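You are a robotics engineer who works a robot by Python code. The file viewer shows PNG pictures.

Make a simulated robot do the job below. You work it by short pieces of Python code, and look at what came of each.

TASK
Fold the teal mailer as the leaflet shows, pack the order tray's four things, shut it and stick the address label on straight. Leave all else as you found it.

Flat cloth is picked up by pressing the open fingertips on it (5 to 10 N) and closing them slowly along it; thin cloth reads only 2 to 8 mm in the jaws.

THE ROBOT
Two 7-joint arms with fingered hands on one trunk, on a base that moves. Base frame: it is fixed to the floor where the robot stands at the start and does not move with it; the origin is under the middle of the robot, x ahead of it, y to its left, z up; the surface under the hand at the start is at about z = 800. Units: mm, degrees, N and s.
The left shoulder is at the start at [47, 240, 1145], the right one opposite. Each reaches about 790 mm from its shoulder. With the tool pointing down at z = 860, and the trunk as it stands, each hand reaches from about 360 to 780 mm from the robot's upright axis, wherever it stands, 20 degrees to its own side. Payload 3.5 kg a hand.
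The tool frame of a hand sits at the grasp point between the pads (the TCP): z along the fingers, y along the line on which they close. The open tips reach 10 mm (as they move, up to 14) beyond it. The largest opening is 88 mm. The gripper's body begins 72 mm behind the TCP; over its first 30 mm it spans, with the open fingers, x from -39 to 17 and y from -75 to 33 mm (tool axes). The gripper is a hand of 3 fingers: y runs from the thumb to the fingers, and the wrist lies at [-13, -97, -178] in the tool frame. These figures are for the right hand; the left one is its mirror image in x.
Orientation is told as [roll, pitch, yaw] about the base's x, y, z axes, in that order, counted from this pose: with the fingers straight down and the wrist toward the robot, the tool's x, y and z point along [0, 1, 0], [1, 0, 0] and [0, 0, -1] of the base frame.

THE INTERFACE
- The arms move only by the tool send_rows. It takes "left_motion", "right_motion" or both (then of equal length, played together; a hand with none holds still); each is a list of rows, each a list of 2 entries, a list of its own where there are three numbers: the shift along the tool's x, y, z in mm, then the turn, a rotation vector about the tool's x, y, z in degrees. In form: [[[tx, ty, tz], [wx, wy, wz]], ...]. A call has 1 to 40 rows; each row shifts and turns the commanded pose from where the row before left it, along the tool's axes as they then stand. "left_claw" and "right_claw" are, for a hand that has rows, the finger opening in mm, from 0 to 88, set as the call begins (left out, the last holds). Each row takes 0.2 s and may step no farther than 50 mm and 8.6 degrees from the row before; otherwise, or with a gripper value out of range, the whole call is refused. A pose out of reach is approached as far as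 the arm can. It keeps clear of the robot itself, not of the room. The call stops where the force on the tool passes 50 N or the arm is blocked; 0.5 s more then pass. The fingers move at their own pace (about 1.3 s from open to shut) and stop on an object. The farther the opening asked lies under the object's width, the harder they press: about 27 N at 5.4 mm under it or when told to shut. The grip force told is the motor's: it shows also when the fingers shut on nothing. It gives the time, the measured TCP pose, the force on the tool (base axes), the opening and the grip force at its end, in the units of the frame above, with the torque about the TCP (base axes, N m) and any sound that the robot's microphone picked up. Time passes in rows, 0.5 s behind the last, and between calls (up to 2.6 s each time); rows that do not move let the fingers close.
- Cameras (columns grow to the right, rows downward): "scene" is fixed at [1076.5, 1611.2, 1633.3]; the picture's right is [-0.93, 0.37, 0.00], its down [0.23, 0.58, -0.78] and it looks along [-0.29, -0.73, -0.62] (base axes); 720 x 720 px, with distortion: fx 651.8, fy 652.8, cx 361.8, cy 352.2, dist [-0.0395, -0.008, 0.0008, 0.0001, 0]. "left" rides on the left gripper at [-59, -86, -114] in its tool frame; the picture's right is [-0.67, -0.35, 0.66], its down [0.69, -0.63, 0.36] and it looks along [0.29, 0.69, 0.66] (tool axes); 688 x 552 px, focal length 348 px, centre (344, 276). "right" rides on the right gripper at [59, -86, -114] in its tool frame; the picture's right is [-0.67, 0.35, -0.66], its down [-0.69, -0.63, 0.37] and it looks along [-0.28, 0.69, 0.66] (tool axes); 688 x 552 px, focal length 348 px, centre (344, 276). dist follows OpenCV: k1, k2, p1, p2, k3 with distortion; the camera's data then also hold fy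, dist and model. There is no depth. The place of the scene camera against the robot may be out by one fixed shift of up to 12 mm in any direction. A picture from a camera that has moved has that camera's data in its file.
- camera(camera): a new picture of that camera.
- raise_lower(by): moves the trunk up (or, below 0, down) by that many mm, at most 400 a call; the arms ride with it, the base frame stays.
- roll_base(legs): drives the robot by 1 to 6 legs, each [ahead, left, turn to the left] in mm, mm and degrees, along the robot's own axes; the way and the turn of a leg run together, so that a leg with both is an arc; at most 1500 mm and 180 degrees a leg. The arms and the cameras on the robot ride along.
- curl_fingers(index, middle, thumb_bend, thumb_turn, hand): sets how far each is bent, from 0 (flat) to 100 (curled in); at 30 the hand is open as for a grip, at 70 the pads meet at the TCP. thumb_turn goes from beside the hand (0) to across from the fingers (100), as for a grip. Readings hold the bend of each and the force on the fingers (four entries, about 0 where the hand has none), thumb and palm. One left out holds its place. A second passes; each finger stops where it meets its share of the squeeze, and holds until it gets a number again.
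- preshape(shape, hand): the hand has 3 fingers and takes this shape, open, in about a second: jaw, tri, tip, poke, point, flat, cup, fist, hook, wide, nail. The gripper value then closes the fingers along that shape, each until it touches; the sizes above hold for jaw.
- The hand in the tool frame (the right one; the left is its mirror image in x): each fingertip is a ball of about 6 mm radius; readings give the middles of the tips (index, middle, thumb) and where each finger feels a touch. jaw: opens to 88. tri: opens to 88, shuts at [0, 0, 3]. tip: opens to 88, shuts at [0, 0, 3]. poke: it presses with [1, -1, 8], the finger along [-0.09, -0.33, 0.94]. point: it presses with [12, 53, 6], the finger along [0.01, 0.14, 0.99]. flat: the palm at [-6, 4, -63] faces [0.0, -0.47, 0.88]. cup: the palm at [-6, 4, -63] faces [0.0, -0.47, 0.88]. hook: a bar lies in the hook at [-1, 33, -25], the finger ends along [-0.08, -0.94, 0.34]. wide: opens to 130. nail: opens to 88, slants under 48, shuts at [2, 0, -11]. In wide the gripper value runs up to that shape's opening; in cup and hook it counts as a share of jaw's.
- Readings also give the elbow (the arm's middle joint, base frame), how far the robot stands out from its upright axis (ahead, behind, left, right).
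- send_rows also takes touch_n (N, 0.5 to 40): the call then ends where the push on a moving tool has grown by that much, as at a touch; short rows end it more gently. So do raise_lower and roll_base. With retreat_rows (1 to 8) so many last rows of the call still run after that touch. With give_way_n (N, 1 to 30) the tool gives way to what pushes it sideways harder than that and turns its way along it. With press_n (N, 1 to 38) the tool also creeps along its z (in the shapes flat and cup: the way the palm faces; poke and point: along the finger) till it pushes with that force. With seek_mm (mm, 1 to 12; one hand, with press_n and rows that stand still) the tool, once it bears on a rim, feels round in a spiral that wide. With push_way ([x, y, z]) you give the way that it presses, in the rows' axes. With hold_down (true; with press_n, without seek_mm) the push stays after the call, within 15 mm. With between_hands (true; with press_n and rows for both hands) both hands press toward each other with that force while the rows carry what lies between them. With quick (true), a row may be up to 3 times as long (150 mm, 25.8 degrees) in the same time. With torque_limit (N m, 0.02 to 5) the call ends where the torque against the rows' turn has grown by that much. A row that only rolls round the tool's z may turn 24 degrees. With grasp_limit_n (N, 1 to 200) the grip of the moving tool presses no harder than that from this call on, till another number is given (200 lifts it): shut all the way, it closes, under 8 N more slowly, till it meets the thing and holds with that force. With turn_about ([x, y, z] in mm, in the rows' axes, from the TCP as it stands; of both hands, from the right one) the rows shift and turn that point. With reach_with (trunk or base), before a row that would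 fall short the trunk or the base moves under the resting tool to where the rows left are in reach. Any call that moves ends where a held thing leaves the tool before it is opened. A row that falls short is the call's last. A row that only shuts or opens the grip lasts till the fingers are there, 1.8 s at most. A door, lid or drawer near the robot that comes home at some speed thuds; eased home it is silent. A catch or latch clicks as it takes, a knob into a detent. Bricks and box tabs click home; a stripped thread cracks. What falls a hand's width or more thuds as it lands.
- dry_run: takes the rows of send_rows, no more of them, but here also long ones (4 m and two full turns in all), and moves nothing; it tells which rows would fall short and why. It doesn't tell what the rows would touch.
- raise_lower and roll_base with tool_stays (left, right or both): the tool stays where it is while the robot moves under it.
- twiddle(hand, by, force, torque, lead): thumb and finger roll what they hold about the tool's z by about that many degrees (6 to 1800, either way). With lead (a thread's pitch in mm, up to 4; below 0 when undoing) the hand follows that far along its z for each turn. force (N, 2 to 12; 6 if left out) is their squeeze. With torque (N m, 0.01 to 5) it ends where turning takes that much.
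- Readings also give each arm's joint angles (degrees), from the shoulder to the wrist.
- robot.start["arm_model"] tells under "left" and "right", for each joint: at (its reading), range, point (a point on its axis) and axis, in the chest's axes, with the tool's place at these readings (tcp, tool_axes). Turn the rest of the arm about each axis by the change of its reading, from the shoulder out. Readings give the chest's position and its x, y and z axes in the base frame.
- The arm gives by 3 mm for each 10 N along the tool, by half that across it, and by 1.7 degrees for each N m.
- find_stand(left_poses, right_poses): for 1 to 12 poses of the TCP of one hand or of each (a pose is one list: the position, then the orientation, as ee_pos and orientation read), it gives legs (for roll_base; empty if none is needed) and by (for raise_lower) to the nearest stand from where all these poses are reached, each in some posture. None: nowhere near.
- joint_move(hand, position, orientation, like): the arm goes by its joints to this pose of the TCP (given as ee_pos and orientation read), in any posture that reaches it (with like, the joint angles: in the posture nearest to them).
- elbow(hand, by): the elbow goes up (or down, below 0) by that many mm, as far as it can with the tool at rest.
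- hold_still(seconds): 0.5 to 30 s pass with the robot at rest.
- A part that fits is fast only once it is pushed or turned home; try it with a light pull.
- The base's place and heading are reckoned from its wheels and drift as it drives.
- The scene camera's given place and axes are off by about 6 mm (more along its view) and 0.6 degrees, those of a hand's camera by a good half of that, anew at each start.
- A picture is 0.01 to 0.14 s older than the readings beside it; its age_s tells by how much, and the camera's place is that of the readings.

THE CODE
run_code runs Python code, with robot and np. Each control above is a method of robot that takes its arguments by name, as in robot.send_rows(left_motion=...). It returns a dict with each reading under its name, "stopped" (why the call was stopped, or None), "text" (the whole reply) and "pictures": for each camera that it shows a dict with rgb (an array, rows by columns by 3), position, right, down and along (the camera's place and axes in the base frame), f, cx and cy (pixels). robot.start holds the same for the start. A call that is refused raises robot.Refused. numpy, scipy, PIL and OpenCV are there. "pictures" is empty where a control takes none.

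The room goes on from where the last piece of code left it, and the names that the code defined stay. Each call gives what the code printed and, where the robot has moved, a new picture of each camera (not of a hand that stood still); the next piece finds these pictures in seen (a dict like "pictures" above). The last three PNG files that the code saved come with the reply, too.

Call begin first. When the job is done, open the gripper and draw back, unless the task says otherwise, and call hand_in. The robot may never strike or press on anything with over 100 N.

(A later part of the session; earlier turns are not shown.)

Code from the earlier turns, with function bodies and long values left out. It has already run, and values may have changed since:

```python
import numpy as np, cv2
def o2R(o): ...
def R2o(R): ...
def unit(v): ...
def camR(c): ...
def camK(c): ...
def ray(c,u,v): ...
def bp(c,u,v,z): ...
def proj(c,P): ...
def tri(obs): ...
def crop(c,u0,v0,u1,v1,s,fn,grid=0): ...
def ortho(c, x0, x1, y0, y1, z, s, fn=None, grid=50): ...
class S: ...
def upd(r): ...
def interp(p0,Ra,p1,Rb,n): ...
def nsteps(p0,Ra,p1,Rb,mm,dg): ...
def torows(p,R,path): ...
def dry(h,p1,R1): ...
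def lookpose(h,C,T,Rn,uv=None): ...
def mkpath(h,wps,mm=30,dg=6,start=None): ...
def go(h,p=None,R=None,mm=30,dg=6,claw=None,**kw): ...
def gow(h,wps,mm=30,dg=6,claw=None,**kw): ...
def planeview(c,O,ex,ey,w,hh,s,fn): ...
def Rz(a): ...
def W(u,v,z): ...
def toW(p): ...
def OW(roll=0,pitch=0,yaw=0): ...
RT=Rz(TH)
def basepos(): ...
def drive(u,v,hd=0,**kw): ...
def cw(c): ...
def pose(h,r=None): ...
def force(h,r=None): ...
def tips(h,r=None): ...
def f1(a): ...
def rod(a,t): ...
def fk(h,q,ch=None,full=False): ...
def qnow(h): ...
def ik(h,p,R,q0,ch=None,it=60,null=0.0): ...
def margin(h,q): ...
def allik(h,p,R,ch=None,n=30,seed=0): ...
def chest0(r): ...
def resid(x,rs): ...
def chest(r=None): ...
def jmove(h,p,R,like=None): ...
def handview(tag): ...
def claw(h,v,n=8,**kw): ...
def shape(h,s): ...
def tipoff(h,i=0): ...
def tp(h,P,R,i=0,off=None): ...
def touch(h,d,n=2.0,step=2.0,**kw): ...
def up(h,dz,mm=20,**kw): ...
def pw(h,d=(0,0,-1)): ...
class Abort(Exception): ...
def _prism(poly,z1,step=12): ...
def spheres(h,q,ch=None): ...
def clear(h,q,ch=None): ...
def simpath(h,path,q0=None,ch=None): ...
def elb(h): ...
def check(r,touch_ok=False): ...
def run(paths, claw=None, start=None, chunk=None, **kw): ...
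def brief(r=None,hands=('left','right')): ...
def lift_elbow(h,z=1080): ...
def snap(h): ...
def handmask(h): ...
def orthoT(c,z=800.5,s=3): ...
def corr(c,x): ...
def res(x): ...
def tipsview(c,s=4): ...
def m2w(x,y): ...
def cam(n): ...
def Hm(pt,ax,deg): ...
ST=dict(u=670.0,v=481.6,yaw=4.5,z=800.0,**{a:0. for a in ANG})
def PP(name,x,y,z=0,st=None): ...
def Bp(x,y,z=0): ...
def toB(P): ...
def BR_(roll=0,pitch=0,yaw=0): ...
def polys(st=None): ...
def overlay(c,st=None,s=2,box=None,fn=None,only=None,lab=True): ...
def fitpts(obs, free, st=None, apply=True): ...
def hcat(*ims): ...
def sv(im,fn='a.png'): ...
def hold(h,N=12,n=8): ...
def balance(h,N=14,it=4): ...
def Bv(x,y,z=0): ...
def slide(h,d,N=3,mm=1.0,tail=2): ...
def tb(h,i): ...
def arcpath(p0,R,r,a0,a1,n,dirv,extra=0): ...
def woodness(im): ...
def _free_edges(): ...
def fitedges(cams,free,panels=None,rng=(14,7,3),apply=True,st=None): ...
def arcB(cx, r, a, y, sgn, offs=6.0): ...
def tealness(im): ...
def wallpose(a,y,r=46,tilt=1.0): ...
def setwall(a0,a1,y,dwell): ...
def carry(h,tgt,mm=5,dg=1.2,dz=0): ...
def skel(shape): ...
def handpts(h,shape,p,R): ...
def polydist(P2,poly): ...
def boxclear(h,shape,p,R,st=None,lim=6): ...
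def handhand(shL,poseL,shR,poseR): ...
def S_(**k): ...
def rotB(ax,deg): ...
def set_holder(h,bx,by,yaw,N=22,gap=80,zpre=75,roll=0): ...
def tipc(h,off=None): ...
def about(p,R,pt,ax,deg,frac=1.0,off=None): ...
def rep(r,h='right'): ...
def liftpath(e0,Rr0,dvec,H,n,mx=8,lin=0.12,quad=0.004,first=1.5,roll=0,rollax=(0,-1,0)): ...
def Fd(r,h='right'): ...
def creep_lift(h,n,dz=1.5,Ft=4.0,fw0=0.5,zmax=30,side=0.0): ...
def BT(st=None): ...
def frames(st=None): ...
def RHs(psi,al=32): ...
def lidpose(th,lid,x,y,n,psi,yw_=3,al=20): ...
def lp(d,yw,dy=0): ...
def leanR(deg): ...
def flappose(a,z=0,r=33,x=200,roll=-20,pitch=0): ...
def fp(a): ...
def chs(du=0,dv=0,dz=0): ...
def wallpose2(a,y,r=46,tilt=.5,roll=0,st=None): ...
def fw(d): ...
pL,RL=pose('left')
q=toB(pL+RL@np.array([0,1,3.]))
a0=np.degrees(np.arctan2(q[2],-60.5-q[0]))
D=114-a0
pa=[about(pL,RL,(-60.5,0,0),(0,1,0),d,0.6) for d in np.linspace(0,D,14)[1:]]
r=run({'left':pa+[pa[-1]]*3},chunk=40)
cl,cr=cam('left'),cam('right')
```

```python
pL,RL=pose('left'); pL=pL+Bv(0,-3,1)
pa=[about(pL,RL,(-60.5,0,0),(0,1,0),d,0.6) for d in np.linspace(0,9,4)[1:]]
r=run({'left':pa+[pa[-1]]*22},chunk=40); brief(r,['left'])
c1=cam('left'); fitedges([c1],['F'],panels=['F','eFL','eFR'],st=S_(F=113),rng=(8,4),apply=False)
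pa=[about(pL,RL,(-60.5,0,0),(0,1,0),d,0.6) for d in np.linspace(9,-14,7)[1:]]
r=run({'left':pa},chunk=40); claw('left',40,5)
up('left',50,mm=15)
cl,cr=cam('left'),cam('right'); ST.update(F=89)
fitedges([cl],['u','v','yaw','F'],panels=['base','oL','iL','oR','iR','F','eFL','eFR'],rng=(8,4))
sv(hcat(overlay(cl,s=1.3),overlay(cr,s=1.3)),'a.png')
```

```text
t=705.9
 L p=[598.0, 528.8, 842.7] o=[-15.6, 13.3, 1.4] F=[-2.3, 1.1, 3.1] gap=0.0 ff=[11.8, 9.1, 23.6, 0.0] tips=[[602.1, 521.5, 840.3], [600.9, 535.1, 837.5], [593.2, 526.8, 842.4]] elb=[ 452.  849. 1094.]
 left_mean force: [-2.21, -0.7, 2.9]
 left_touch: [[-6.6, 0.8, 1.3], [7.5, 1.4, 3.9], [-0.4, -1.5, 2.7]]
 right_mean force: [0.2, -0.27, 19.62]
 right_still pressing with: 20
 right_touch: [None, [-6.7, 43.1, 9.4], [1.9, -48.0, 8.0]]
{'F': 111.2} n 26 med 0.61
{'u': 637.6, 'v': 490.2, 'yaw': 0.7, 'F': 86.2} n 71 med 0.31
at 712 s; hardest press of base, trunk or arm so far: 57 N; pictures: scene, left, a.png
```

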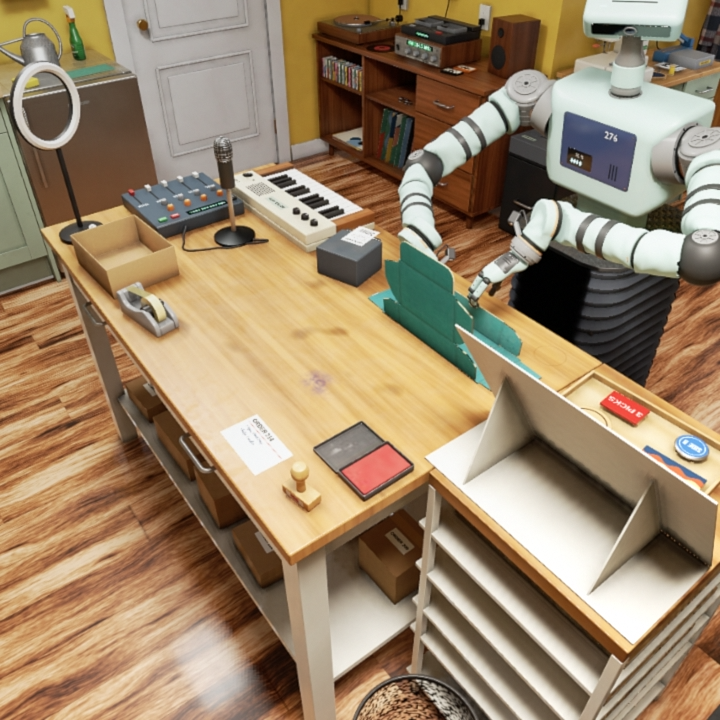

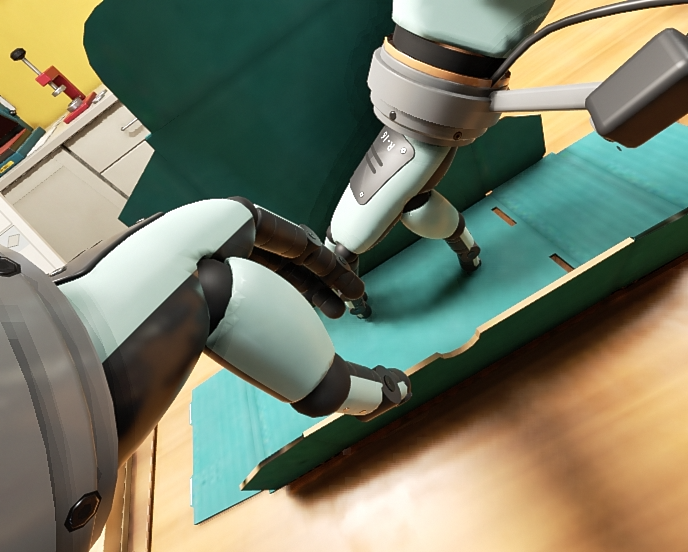

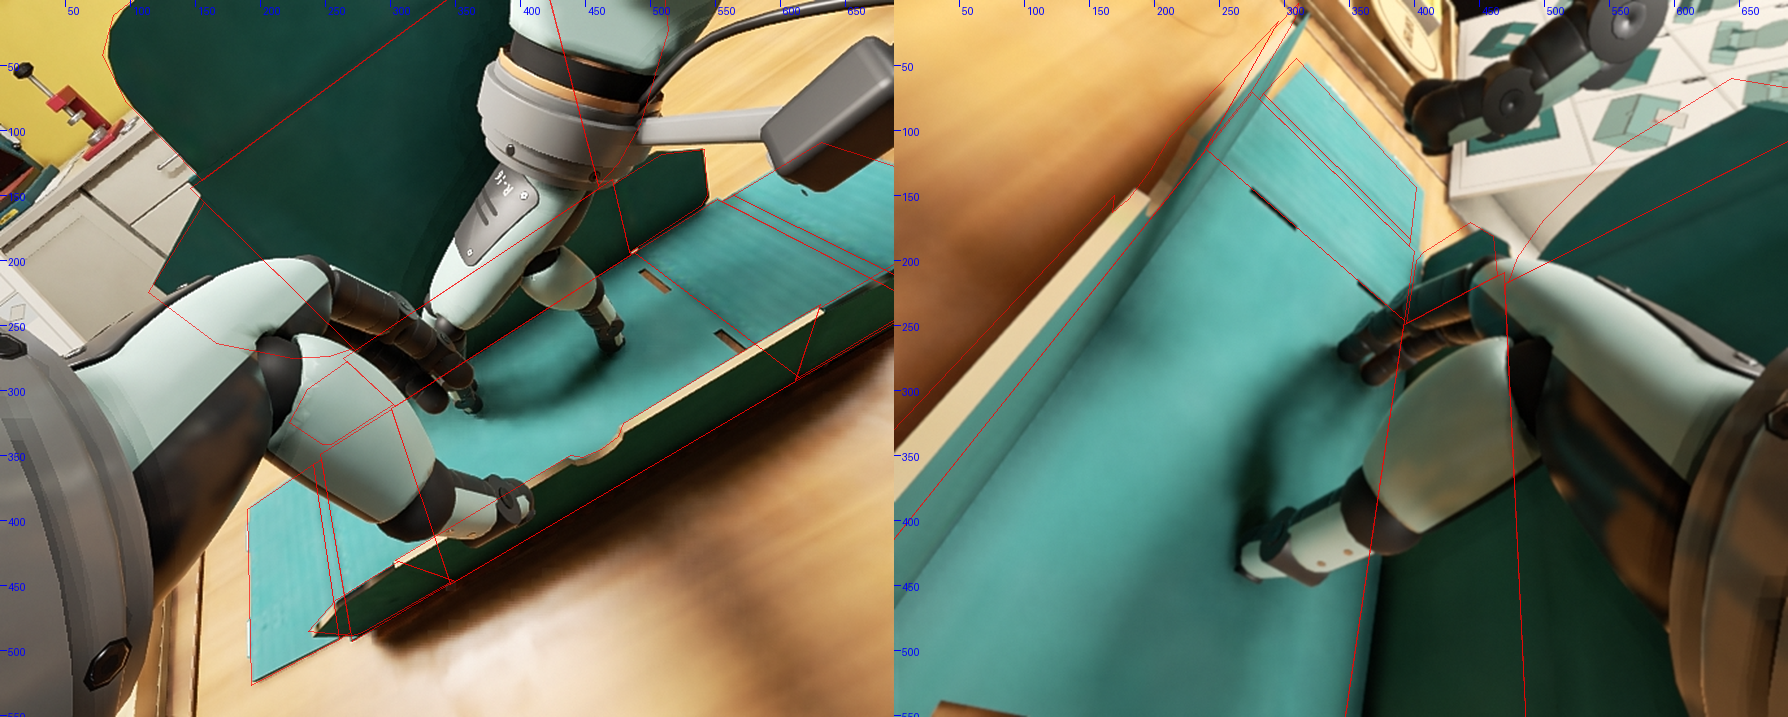

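```python
ST.update(F=87)
PTh={'right':np.array([11.2,52.6,0.2]),'left':np.array([-11.2,52.6,0.2])}
def earpose(ear,a,yaw,pitch,r=38,z=30,offs=7.2,roll=0):
    s=1 if ear[2]=='L' else -1; h='left' if s>0 else 'right'; sx=-1 if ear[1]=='F' else 1
    P=PP(ear,sx*(60.5+z),s*(91+r),-offs,S_(**{ear:a}))
    return tp(h,P,BR_(roll*s,pitch,yaw*s),off=PTh[h])
def earplan(ear,y0,y1,pitch,amax=118,show=True,**k):
    h='left' if ear[2]=='L' else 'right'; o='right' if h=='left' else 'left'; pa=[]
    for a in np.linspace(-12,amax,27):
        q=earpose(ear,a,y0+(y1-y0)*max(a,0)/amax,pitch,**k); pa.append(q)
        if show and len(pa)%5==2: print(round(a),boxclear(h,'point',*q,S_(**{ear:max(a,0)}),lim=9),handhand('point',q,'jaw72',pose(o)) if h=='left' else handhand('jaw72',pose(o),'point',q))
    return pa
pa=earplan('eFL',-45,-60,-12); print(simpath('left',mkpath('left',[pa[0]])+pa))
pb=earplan('eBL',-92,-70,-12); print(simpath('left',mkpath('left',[pb[0]])+pb))
```

```text
-7 idxD-eFL:5o idxM-eFL:7o idxD/idxD:120
18 idxD-eFL:0o idxM-eFL:3o idxD/idxD:110
43 idxD-eFL:0o idxM-eFL:5o idxD/idxD:96
68 idxD-eFL:0o idxM-eFL:5o idxD/idxD:80
93 idxD-eFL:0o idxM-eFL:5o idxD/idxM:64
118 idxD-eFL:0o idxM-eFL:4o idxD/idxM:53
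{'clear': (63, 'flange', 'tray'), 'err': 0.2, 'margin': 15, 'elbow_z': 1097, 'q': array([  84.,   66., -109.,  108.,   23.,   -3.,   60.])}
-7 idxM-eBL:5o idxD-eBL:5o idxD/midM:83
18 idxD-eBL:0o idxM-eBL:2o idxD/midM:79
43 idxD-eBL:0o idxM-eBL:3o idxD/midM:72
68 idxD-eBL:0o idxM-eBL:5o idxD/midM:60
93 idxD-eBL:0o idxM-eBL:5o idxD/midM:46
118 idxD-eBL:0o idxM-eBL:5o idxD/midM:29
{'clear': (10, 'flange', 'leaflet'), 'err': 0.2, 'margin': 7, 'elbow_z': 1054, 'q': array([ 63.,  59., -72.,  87., 127., -36., -45.])}
at 712 s; hardest press of base, trunk or arm so far: 57 N; pictures: none, as the robot has not moved
```

```python
def simq(h,path,q0=None,ch=None):
    q=qnow(h) if q0 is None else q0; Q=[]
    for p,R in path:
        q,a,b=ik(h,p,R,q,ch,it=25); Q.append(q)
    Q=np.array(Q); s=simpath(h,path,q0,ch); s['min|q6|']=round(float(np.abs(Q[:,5]).min())); s['maxstep']=round(float(np.abs(np.diff(Q,axis=0)).max())) if len(Q)>1 else 0
    return s
for y0,y1,pt in ((-45,-60,-3),(-55,-70,-3),(-30,-50,-5),(-55,-70,-10)):
    pa=earplan('eFL',y0,y1,pt,show=False); print(y0,y1,pt,simq('left',mkpath('left',[pa[0]],15,3)+pa),boxclear('left','point',*pa[3],S_(eFL=3),lim=4))
for y0,y1,pt in ((-80,-68,-10),(-75,-68,-10),(-80,-68,-4)):
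    pb=earplan('eBL',y0,y1,pt,show=False,r=40); print(y0,y1,pt,simq('left',mkpath('left',[pb[0]],15,3)+pb),boxclear('left','point',*pb[0],S_(eBL=0),lim=12),'|',boxclear('left','point',*pb[3],S_(eBL=3),lim=8),'|',boxclear('left','point',*pb[-1],S_(eBL=118),lim=12))
```

```text
-45 -60 -3 {'clear': (86, 'flange', 'tray'), 'err': 0.2, 'margin': 16, 'elbow_z': 1099, 'q': array([  95.,   63., -116.,  108.,   70.,  -10.,   25.]), 'min|q6|': 10, 'maxstep': 5} idxD-eFL:0o idxM-eFL:1o
-55 -70 -3 {'clear': (83, 'flange', 'tray'), 'err': 0.2, 'margin': 2, 'elbow_z': 1099, 'q': array([ 112.,   48., -145.,  101.,   58.,   19.,   29.]), 'min|q6|': 1, 'maxstep': 6} idxM-eFL:0o idxD-eFL:0o
-30 -50 -5 {'clear': (86, 'palm', 'table'), 'err': 0.2, 'margin': 10, 'elbow_z': 1098, 'q': array([  81.,   67., -100.,  115.,   46.,  -25.,   56.]), 'min|q6|': 25, 'maxstep': 3} idxD-eFL:0o idxM-eFL:2o
-55 -70 -10 {'clear': (66, 'flange', 'tray'), 'err': 0.2, 'margin': 17, 'elbow_z': 1098, 'q': array([  97.,   60., -125.,  101.,   29.,   13.,   48.]), 'min|q6|': 1, 'maxstep': 4} idxD-eFL:0o idxM-eFL:1o
-80 -68 -10 {'clear': (36, 'flange', 'leaflet'), 'err': 0.1, 'margin': 17, 'elbow_z': 1062, 'q': array([ 67.,  60., -78.,  90., 122., -32., -38.]), 'min|q6|': 12, 'maxstep': 24} idxM-eBL:7o idxD-eBL:8o thD-eBL:8o | idxM-eBL:-1o idxD-eBL:-0o | idxD-eBL:0o idxM-eBL:5o
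-75 -68 -10 {'clear': (46, 'flange', 'leaflet'), 'err': 0.1, 'margin': 20, 'elbow_z': 1066, 'q': array([ 67.,  60., -78.,  90., 123., -32., -39.]), 'min|q6|': 9, 'maxstep': 24} thD-eBL:7o idxM-eBL:7o idxD-eBL:7o | idxM-eBL:-1o idxD-eBL:-1o | idxD-eBL:0o idxM-eBL:5o
-80 -68 -4 {'clear': (41, 'flange', 'leaflet'), 'err': 0.1, 'margin': 22, 'elbow_z': 1077, 'q': array([ 72.,  59., -81.,  90., 116., -36., -27.]), 'min|q6|': 23, 'maxstep': 13} idxM-eBL:8o idxD-eBL:8o thD-eBL:9o | idxM-eBL:-0o idxD-eBL:0o | idxD-eBL:0o idxM-eBL:3o
at 712 s; hardest press of base, trunk or arm so far: 57 N; pictures: none, as the robot has not moved
```

```python
def fold_ear(ear,y0,y1,pt,amax=119,dwell=5,first=True,r=39,z=30):
    h='left' if ear[2]=='L' else 'right'
    pa=earplan(ear,y0,y1,pt,amax=amax,show=False,r=r,z=z)
    if first: go(h,*pa[0],mm=15)
    rr=run({h:pa[1:]+[pa[-1]]*int(dwell/0.2)},chunk=40)
    print(f1(Rz(-ST['yaw'])@RT.T@rr[h+'_mean force']),rr[h+'_finger forces'],rr.get(h+'_touch'),elb(h))
    c1=cam(h)
    run({h:pa[::-1][1:12:2]},chunk=40)
    return c1
up('left',15); shape('left','point')
pa=earplan('eFL',-30,-50,-5,show=False)
go('left',pa[0][0]+[0,0,60],pa[0][1],mm=20)
c1=fold_ear('eFL',-30,-50,-5)
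up('left',55)
cl,cr=cam('left'),cam('right'); ST.update(eFL=93)
sv(hcat(overlay(c1,S_(eFL=119),s=1.3),overlay(cl,s=1.3)),'a.png'); overlay(cr,s=1.5,fn='b.png');
```

```text
[0.4, 0.4, 0.1] [0.7, 0.0, 0.0, 0.1, 0.0, 0.1] [[-15.8, 57.1, 4.4], None, None] [ 405.  927. 1142.]
at 732 s; hardest press of base, trunk or arm so far: 57 N; pictures: scene, left, a.png, b.png
```

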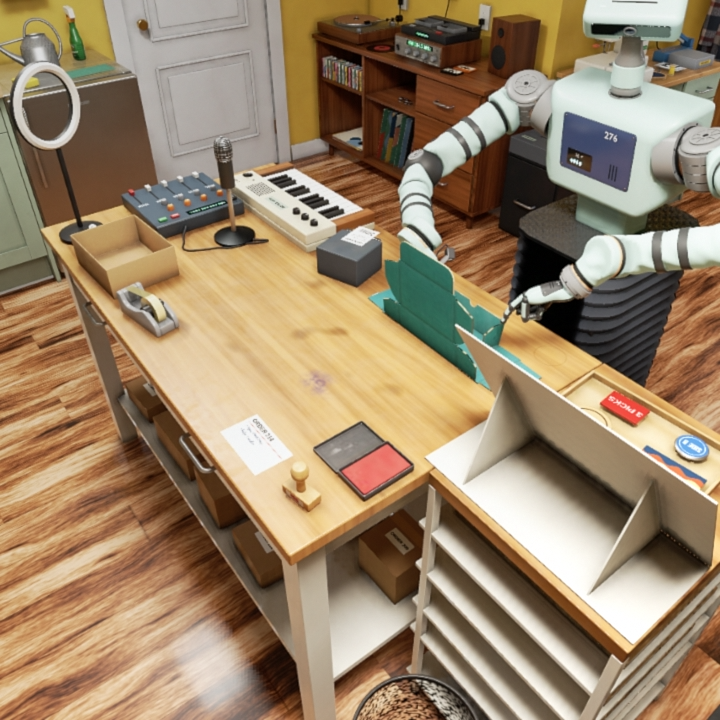

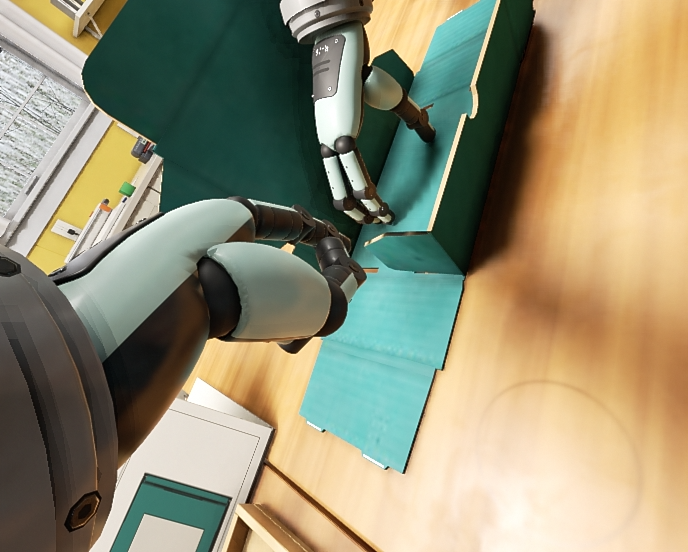

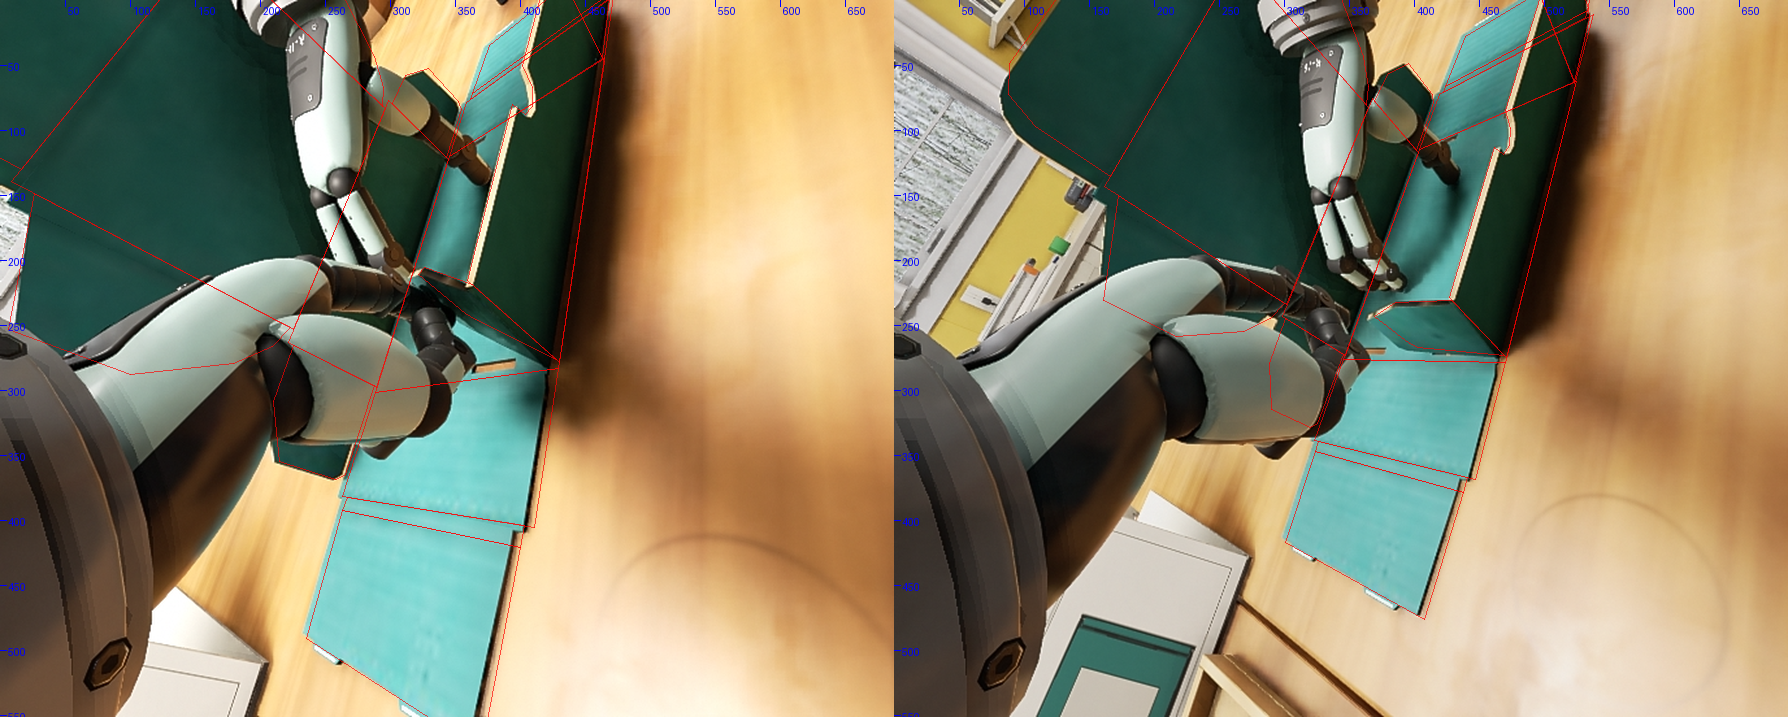

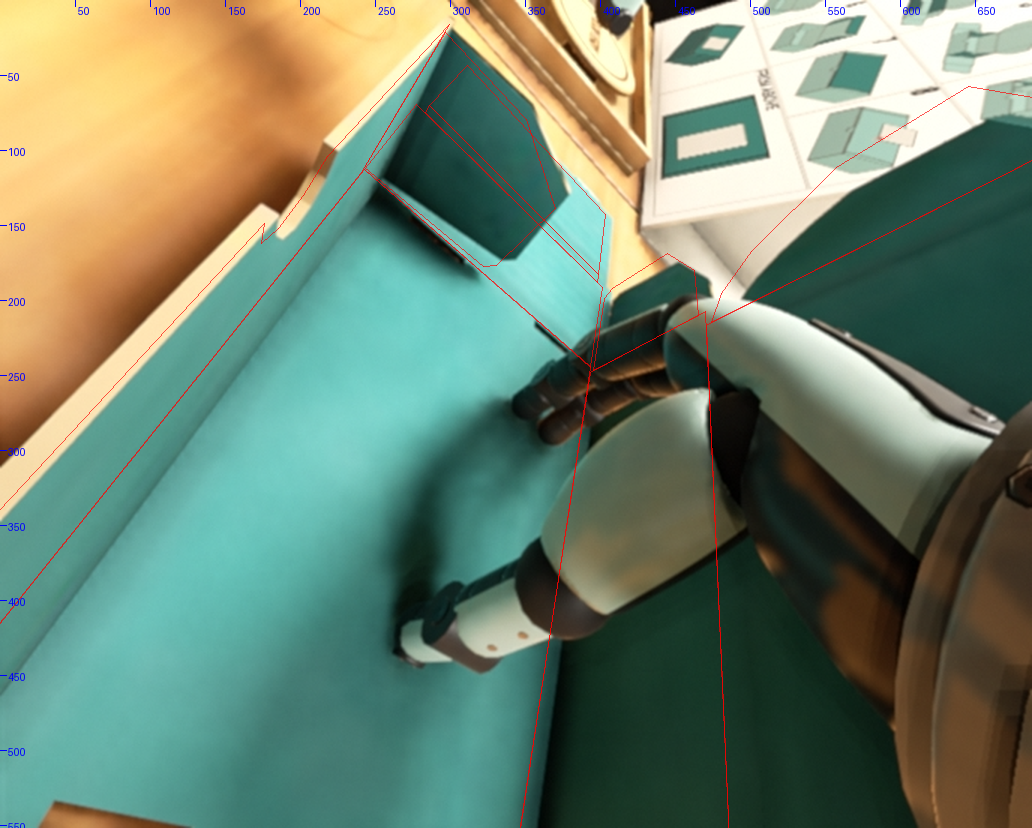

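```python
fitedges([cl],['u','v','yaw'],panels=['oL','iL','oR','iR','eBR'],rng=(6,3))
ST.update(eFL=91)
pb=earplan('eBL',-78,-68,-6,show=False,r=40)
p,R=pb[0]
wps=[(p+Bv(-50,45,50),BR_(0,-5,-60)),(p+Bv(0,40,15),R),(p,R)]
pa=mkpath('left',wps,15,4); print(simq('left',pa)); print([boxclear('left','point',*q,lim=8) for q in pa[::2]])
```

```text
{'u': 641.0, 'v': 490.0, 'yaw': 0.9} n 96 med 0.4
{'clear': (41, 'flange', 'leaflet'), 'err': 0.2, 'margin': 10, 'elbow_z': 1091, 'q': array([ 73.,  50., -79.,  59., 151., -59., -62.]), 'min|q6|': 16, 'maxstep': 22}
['', '', '', '', '', '', '', '']
at 732 s; hardest press of base, trunk or arm so far: 57 N; pictures: none, as the robot has not moved
```

```python
run({'left':pa}); print(qnow('left'),elb('left'))
c1=fold_ear('eBL',-78,-68,-6,amax=121,first=False,r=40)
p,R=pose('left'); go('left',p+Bv(-25,10,60),R,mm=15)
cl,cr=cam('left'),cam('right'); ST.update(eBL=92)
sv(hcat(overlay(c1,S_(eBL=121),s=1.3),overlay(cl,s=1.3)),'a.png'); overlay(cr,s=1.5,fn='b.png');
```

```text
[ 67.8  49.1 -67.7  58.4 141.5 -63.8 -56. ] [ 437.  868. 1074.]
[-0.1, 0.7, 0.0] [0.7, 0.0, 0.0, 0.1, 0.1, 0.0] [[-9.5, 57.1, 4.2], None, None] [ 418.  909. 1101.]
at 751 s; hardest press of base, trunk or arm so far: 57 N; pictures: scene, left, a.png, b.png
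```

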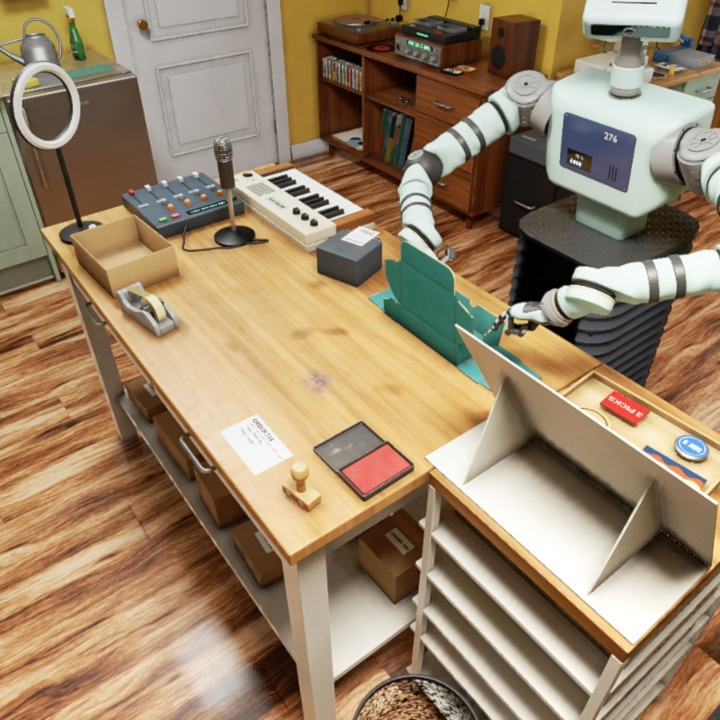

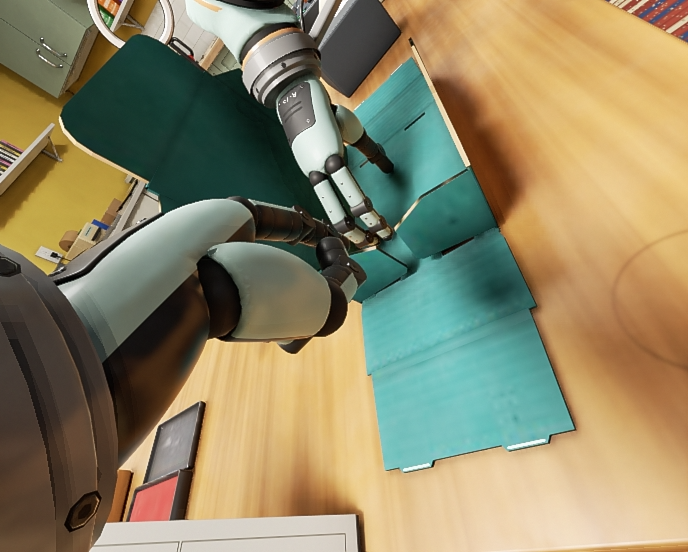

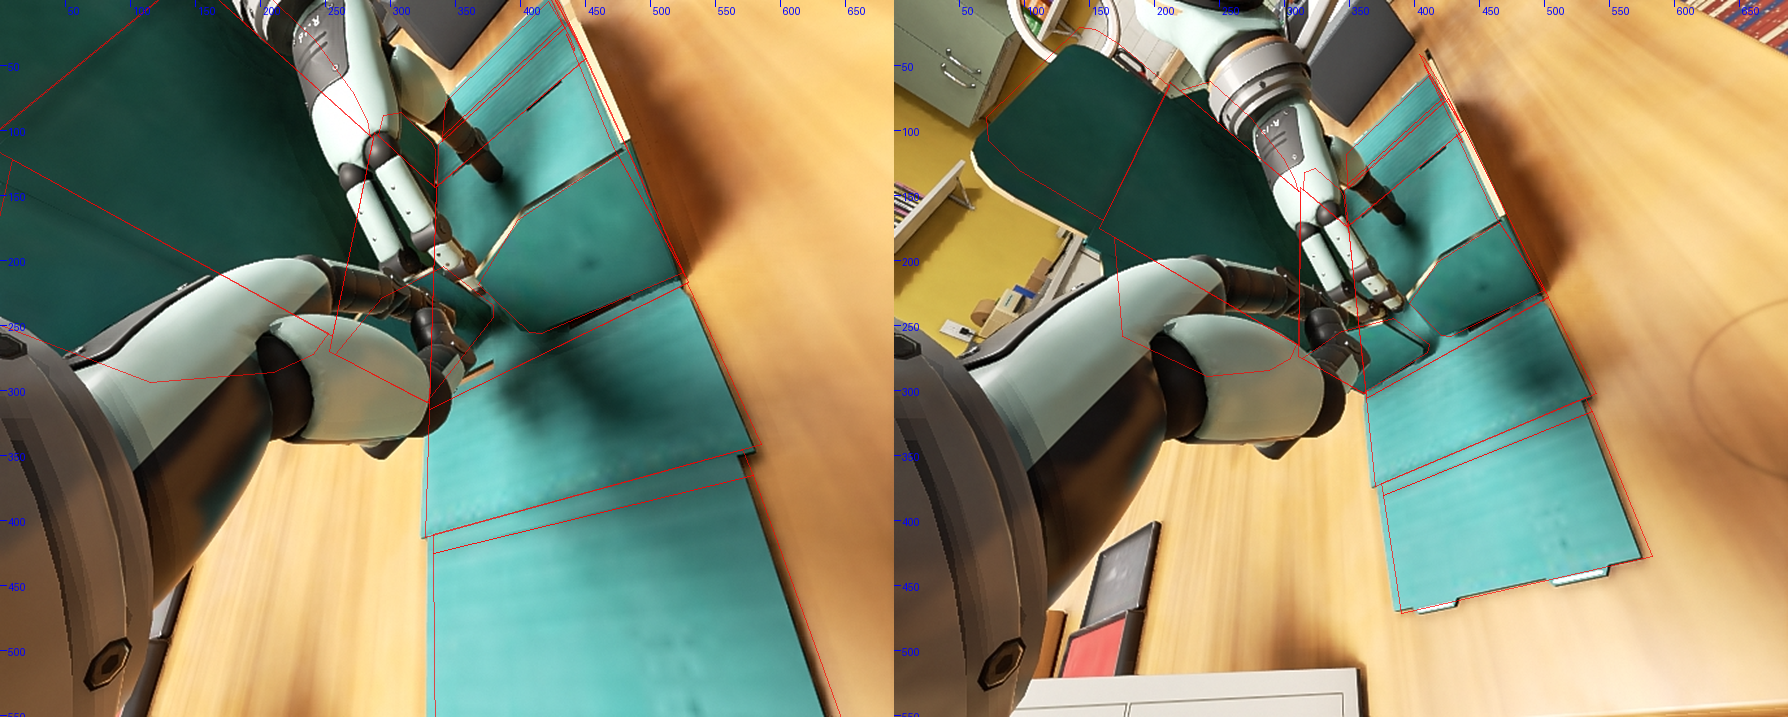

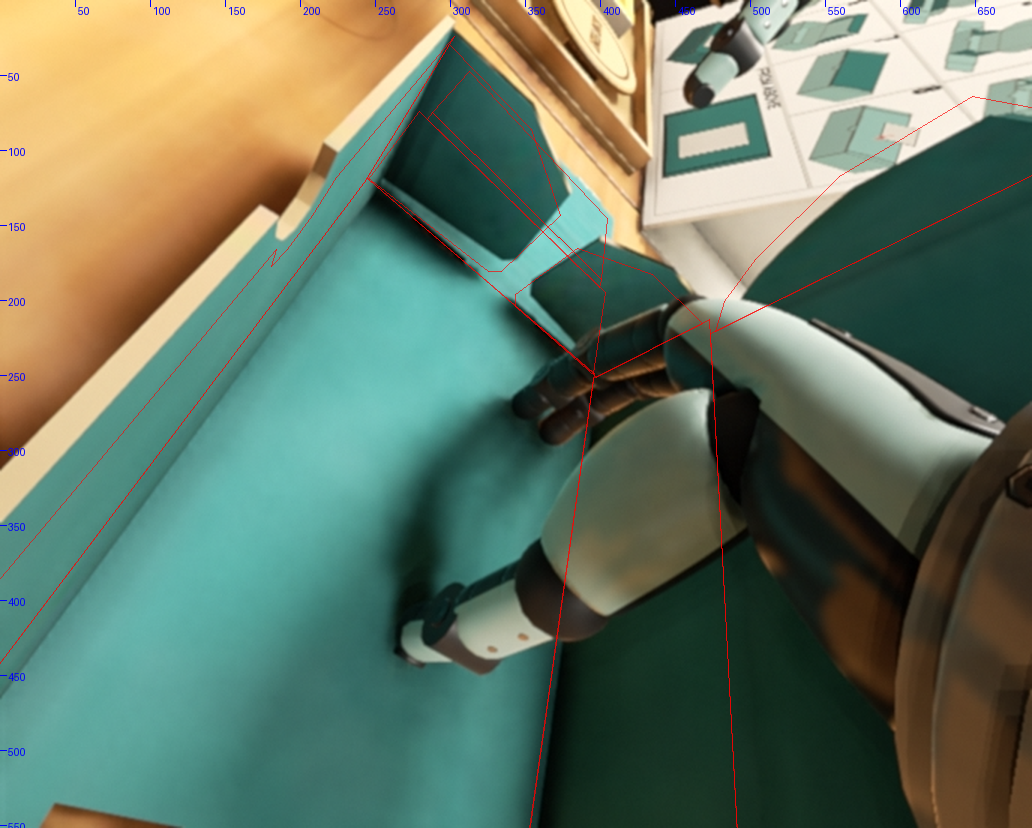

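```python
p,R=pose('right'); up('right',10,mm=4)
gow('right',[(p+Bv(-15,-10,85),R),(Bp(-90,-150,130),BR_(0,-5,35))],mm=25)
shape('right','point')
p,R=pose('left'); go('left',p+Bv(-10,0,35),R)
shape('left','jaw')
cl,cr=cam('left'),cam('right')
fitedges([cl,cr],['u','v','yaw','F','B'],panels=['base','oL','iL','oR','iR','F','eFR','eBR'],rng=(8,4))
sv(hcat(overlay(cl,s=1.3),overlay(cr,s=1.3)),'a.png')
ph=(Bp(0,15,12),BR_(0,-1.3,-55)); print(simq('left',mkpath('left',[(ph[0]+[0,0,90],ph[1]),ph],15,4)),boxclear('left','jaw66',*ph,lim=12))
```

```text
{'u': 640.7, 'v': 492.2, 'yaw': 0.1, 'F': 94.2, 'B': 83.6} n 246 med 1.03
{'clear': (75, 'palm', 'table'), 'err': 0.0, 'margin': 39, 'elbow_z': 1103, 'q': array([ 80.,  44., -90.,  93.,  73., -36.,  34.]), 'min|q6|': 36, 'maxstep': 7} thD-base:3i midD-base:3i idxD-base:4i thD-table:5
at 761 s; hardest press of base, trunk or arm so far: 57 N; pictures: scene, right, left, a.png
```

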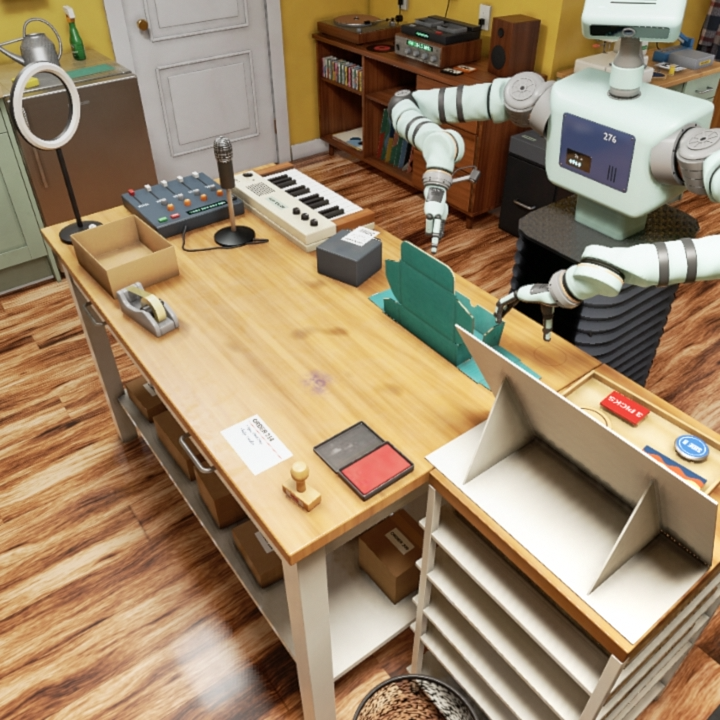

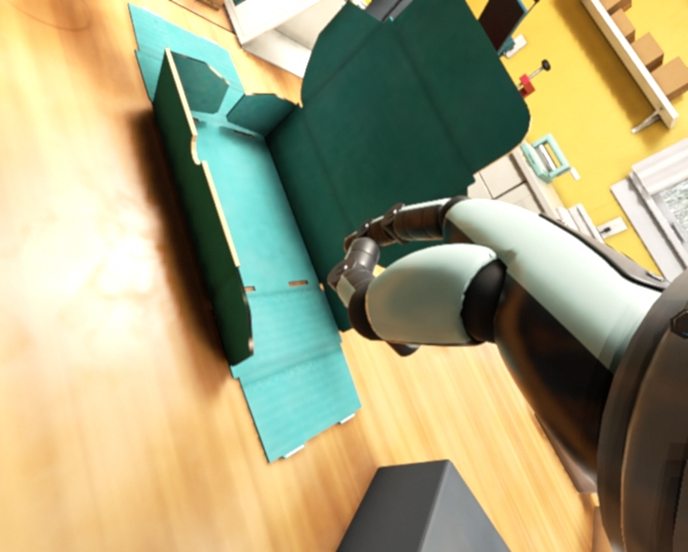

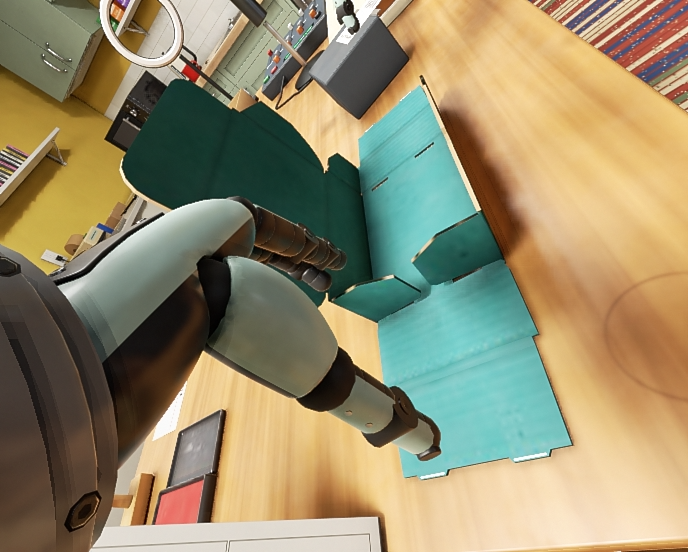

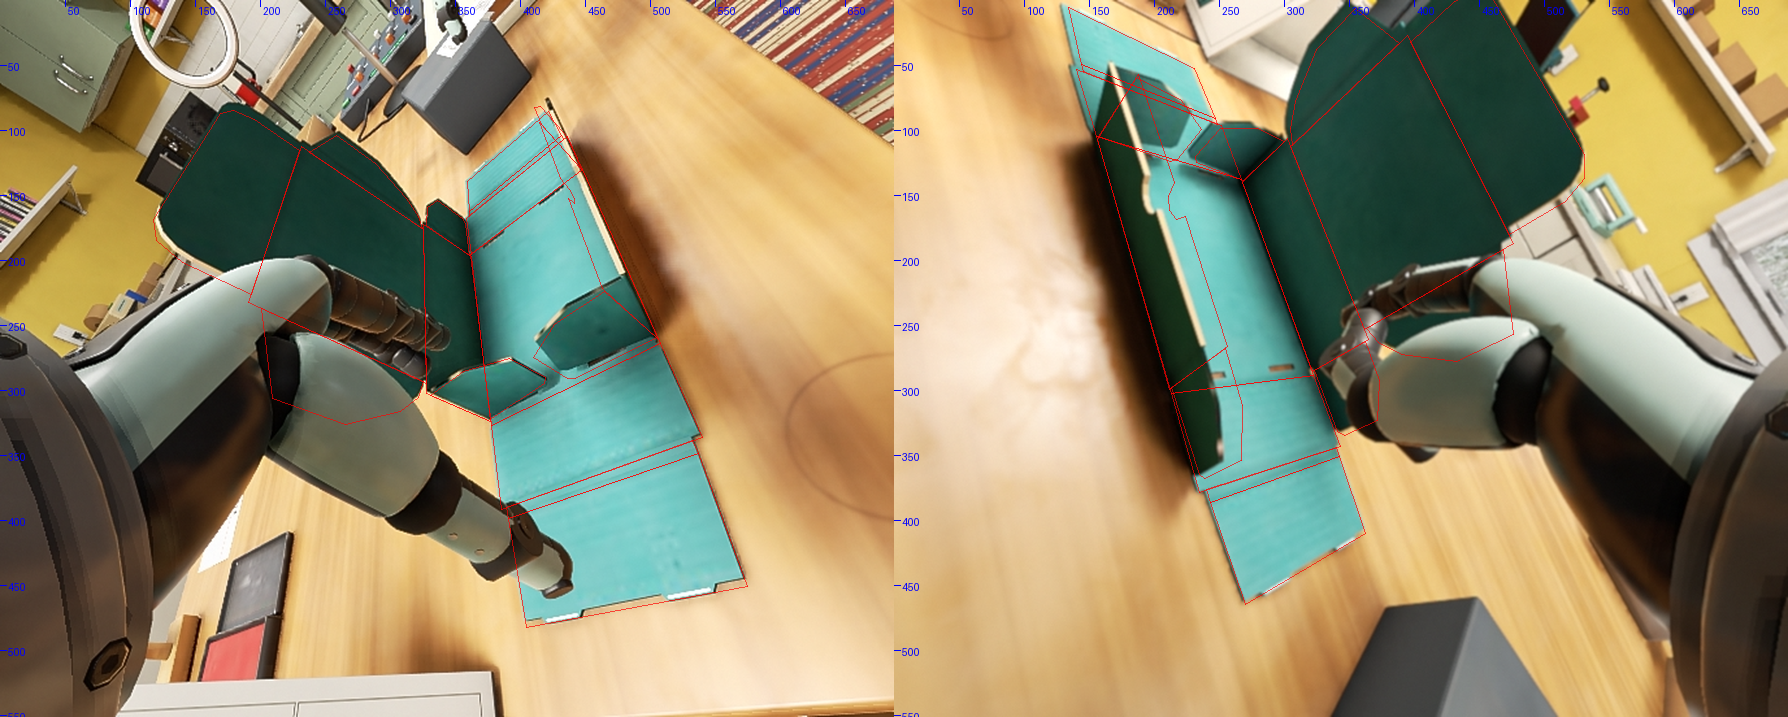

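```python
ST.update(F=84)
obs=[(cl,'F',-118.4,91.2,480,210),(cl,'eFR',-115.3,-122.5,422,77),(cr,'F',-118.4,91.2,167,49),(cr,'F',-118.4,-91.2,237,265),(cr,'F',-118.4,-11.4,203,162),
(cl,'iL',-53.3,216.7,572,444),(cl,'iL',53.3,216.7,405,477),(cr,'iR',-53.3,-216.7,270,462),(cr,'iR',53.3,-216.7,361,407),(cr,'iL',-53.3,216.7,129,3),(cl,'oL',-60.3,153,538,334),(cl,'iR',53.3,-216.7,359,139),
(cr,'lid',232.5,-82.7,475,182),(cl,'lid',232.5,-82.7,233,111),(cl,'B',117.5,90.8,329,299),(cl,'eFL',-101.5,147.3,413,261),(cl,'eBL',99.5,146.3,394,275)]
fitpts(obs,['u','v','yaw','F','B','lid','eFL','eBL'])
sv(hcat(overlay(cl,s=2,box=(100,50,600,500)),overlay(cr,s=2,box=(100,0,560,480))),'a.png')
```

```text
{'u': 640.9, 'v': 491.8, 'yaw': 0.3, 'F': 80.3, 'B': 85.6, 'lid': -1.2, 'eFL': 88.8, 'eBL': 91.7} res [ 3.6 -0.6 -0.3 -4.1  1.8  1.   1.5  3.5  2.2  2.   3.4  5.5 -0.1  4.7
  1.   2.5  1.5  2.6  4.   2.7  1.7  0.7 -0.3  0.3  0.4  4.  -0.2 -1.5
  0.1  1.8 -0.5  0.1  0.6 -0.1]
at 761 s; hardest press of base, trunk or arm so far: 57 N; pictures: a.png
```

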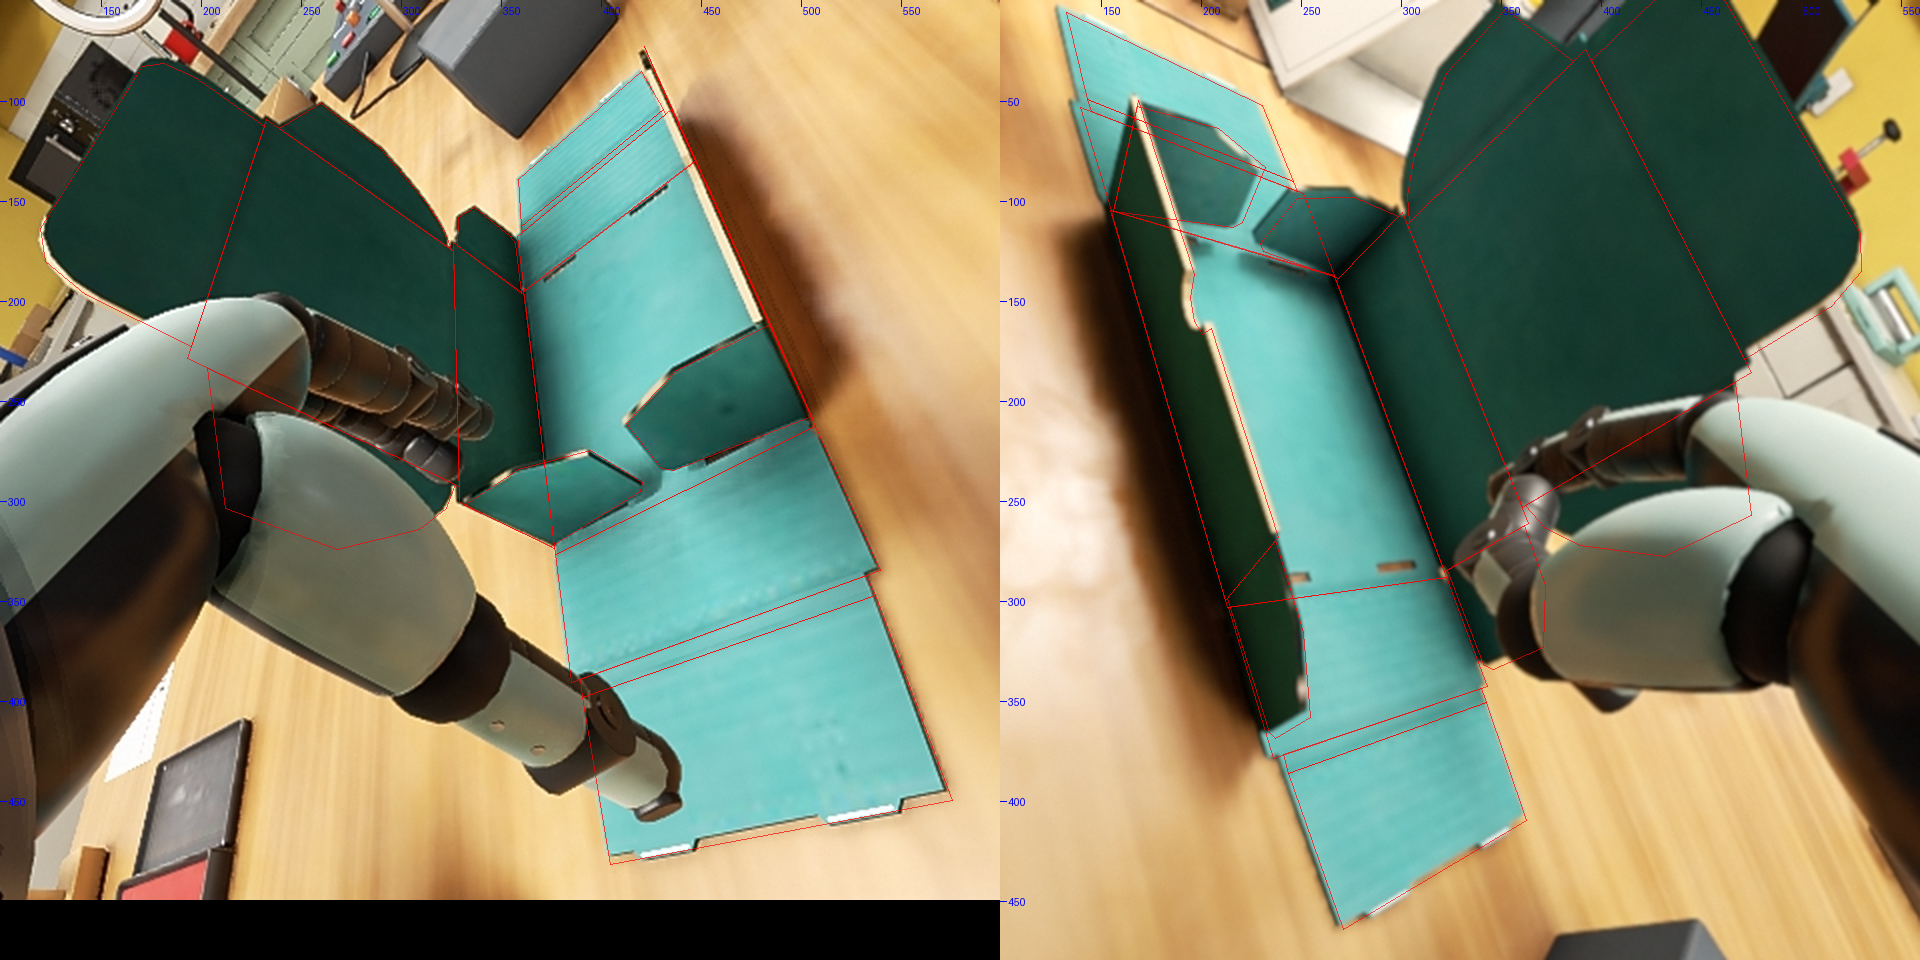

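```python
set_holder('left',0,15,-55,N=12,gap=66,zpre=90)
pa=earplan('eFR',-30,-50,-5,amax=124); print(simq('right',mkpath('right',[(pa[0][0]+[0,0,60],pa[0][1]),pa[0]],15,3)+pa))
pb=earplan('eBR',-78,-68,-6,amax=124,r=40); print(simq('right',mkpath('right',[pb[0]],15,3)+pb))
```

```text
thD-base:2i midD-base:2i idxD-base:3i thD-table:4
0.7830508474576273 [0.0, 5.2, 0.0, 0.0, 4.7, 0.0]
t=771.9
 L p=[642.8, 505.3, 812.1] o=[0.3, -0.8, -54.8] F=[-2.3, 1.8, 9.9] gap=65.0 ff=[0.0, 5.2, 4.7, 0.0] tips=[[661.2, 471.1, 809.3], [673.2, 478.9, 810.4], [620.1, 537.3, 809.3]] elb=[ 468.  826. 1107.]
 left_mean force: [-1.03, -0.28, 12.54]
 left_still pressing with: 12
 left_touch: [None, [6.9, 39.6, 10.2], [-2.9, -44.6, 8.6]]
 right_mean force: [0.15, 0.18, 0.03]
-7 idxM-eFR:4o idxD-eFR:5o idxM/idxD:132
19 idxD-eFR:0o idxM-eFR:1o idxM/idxD:123
46 idxD-eFR:0o idxM-eFR:2o idxM/idxD:109
72 idxD-eFR:0o idxM-eFR:3o idxM/idxD:92
98 idxD-eFR:0o idxM-eFR:3o idxM/idxD:76
124 idxD-eFR:0o idxM-eFR:3o thD-eFR:6o idxM/idxD:63
{'clear': (77, 'flange', 'printer'), 'err': 0.2, 'margin': 6, 'elbow_z': 1022, 'q': array([ 56.,  58., -65., 114.,  65., -49.,  36.]), 'min|q6|': 49, 'maxstep': 4}
-7 idxM-eBR:3o idxD-eBR:4o thD-eBR:7o midM/idxD:108
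19 idxM-eBR:-0o idxD-eBR:0o midM/idxD:104
46 idxD-eBR:0o idxM-eBR:2o idxD/idxD:93
72 idxD-eBR:0o idxM-eBR:3o idxD/idxD:79
98 idxD-eBR:0o idxM-eBR:4o idxD/idxD:62
124 idxD-eBR:0o idxM-eBR:4o idxD/idxD:44
{'clear': (12, 'flange', 'printer'), 'err': 0.2, 'margin': 15, 'elbow_z': 1033, 'q': array([ 58.,  49., -57.,  87., 104., -53., -18.]), 'min|q6|': 52, 'maxstep': 8}
at 772 s; hardest press of base, trunk or arm so far: 57 N; pictures: scene, left
```

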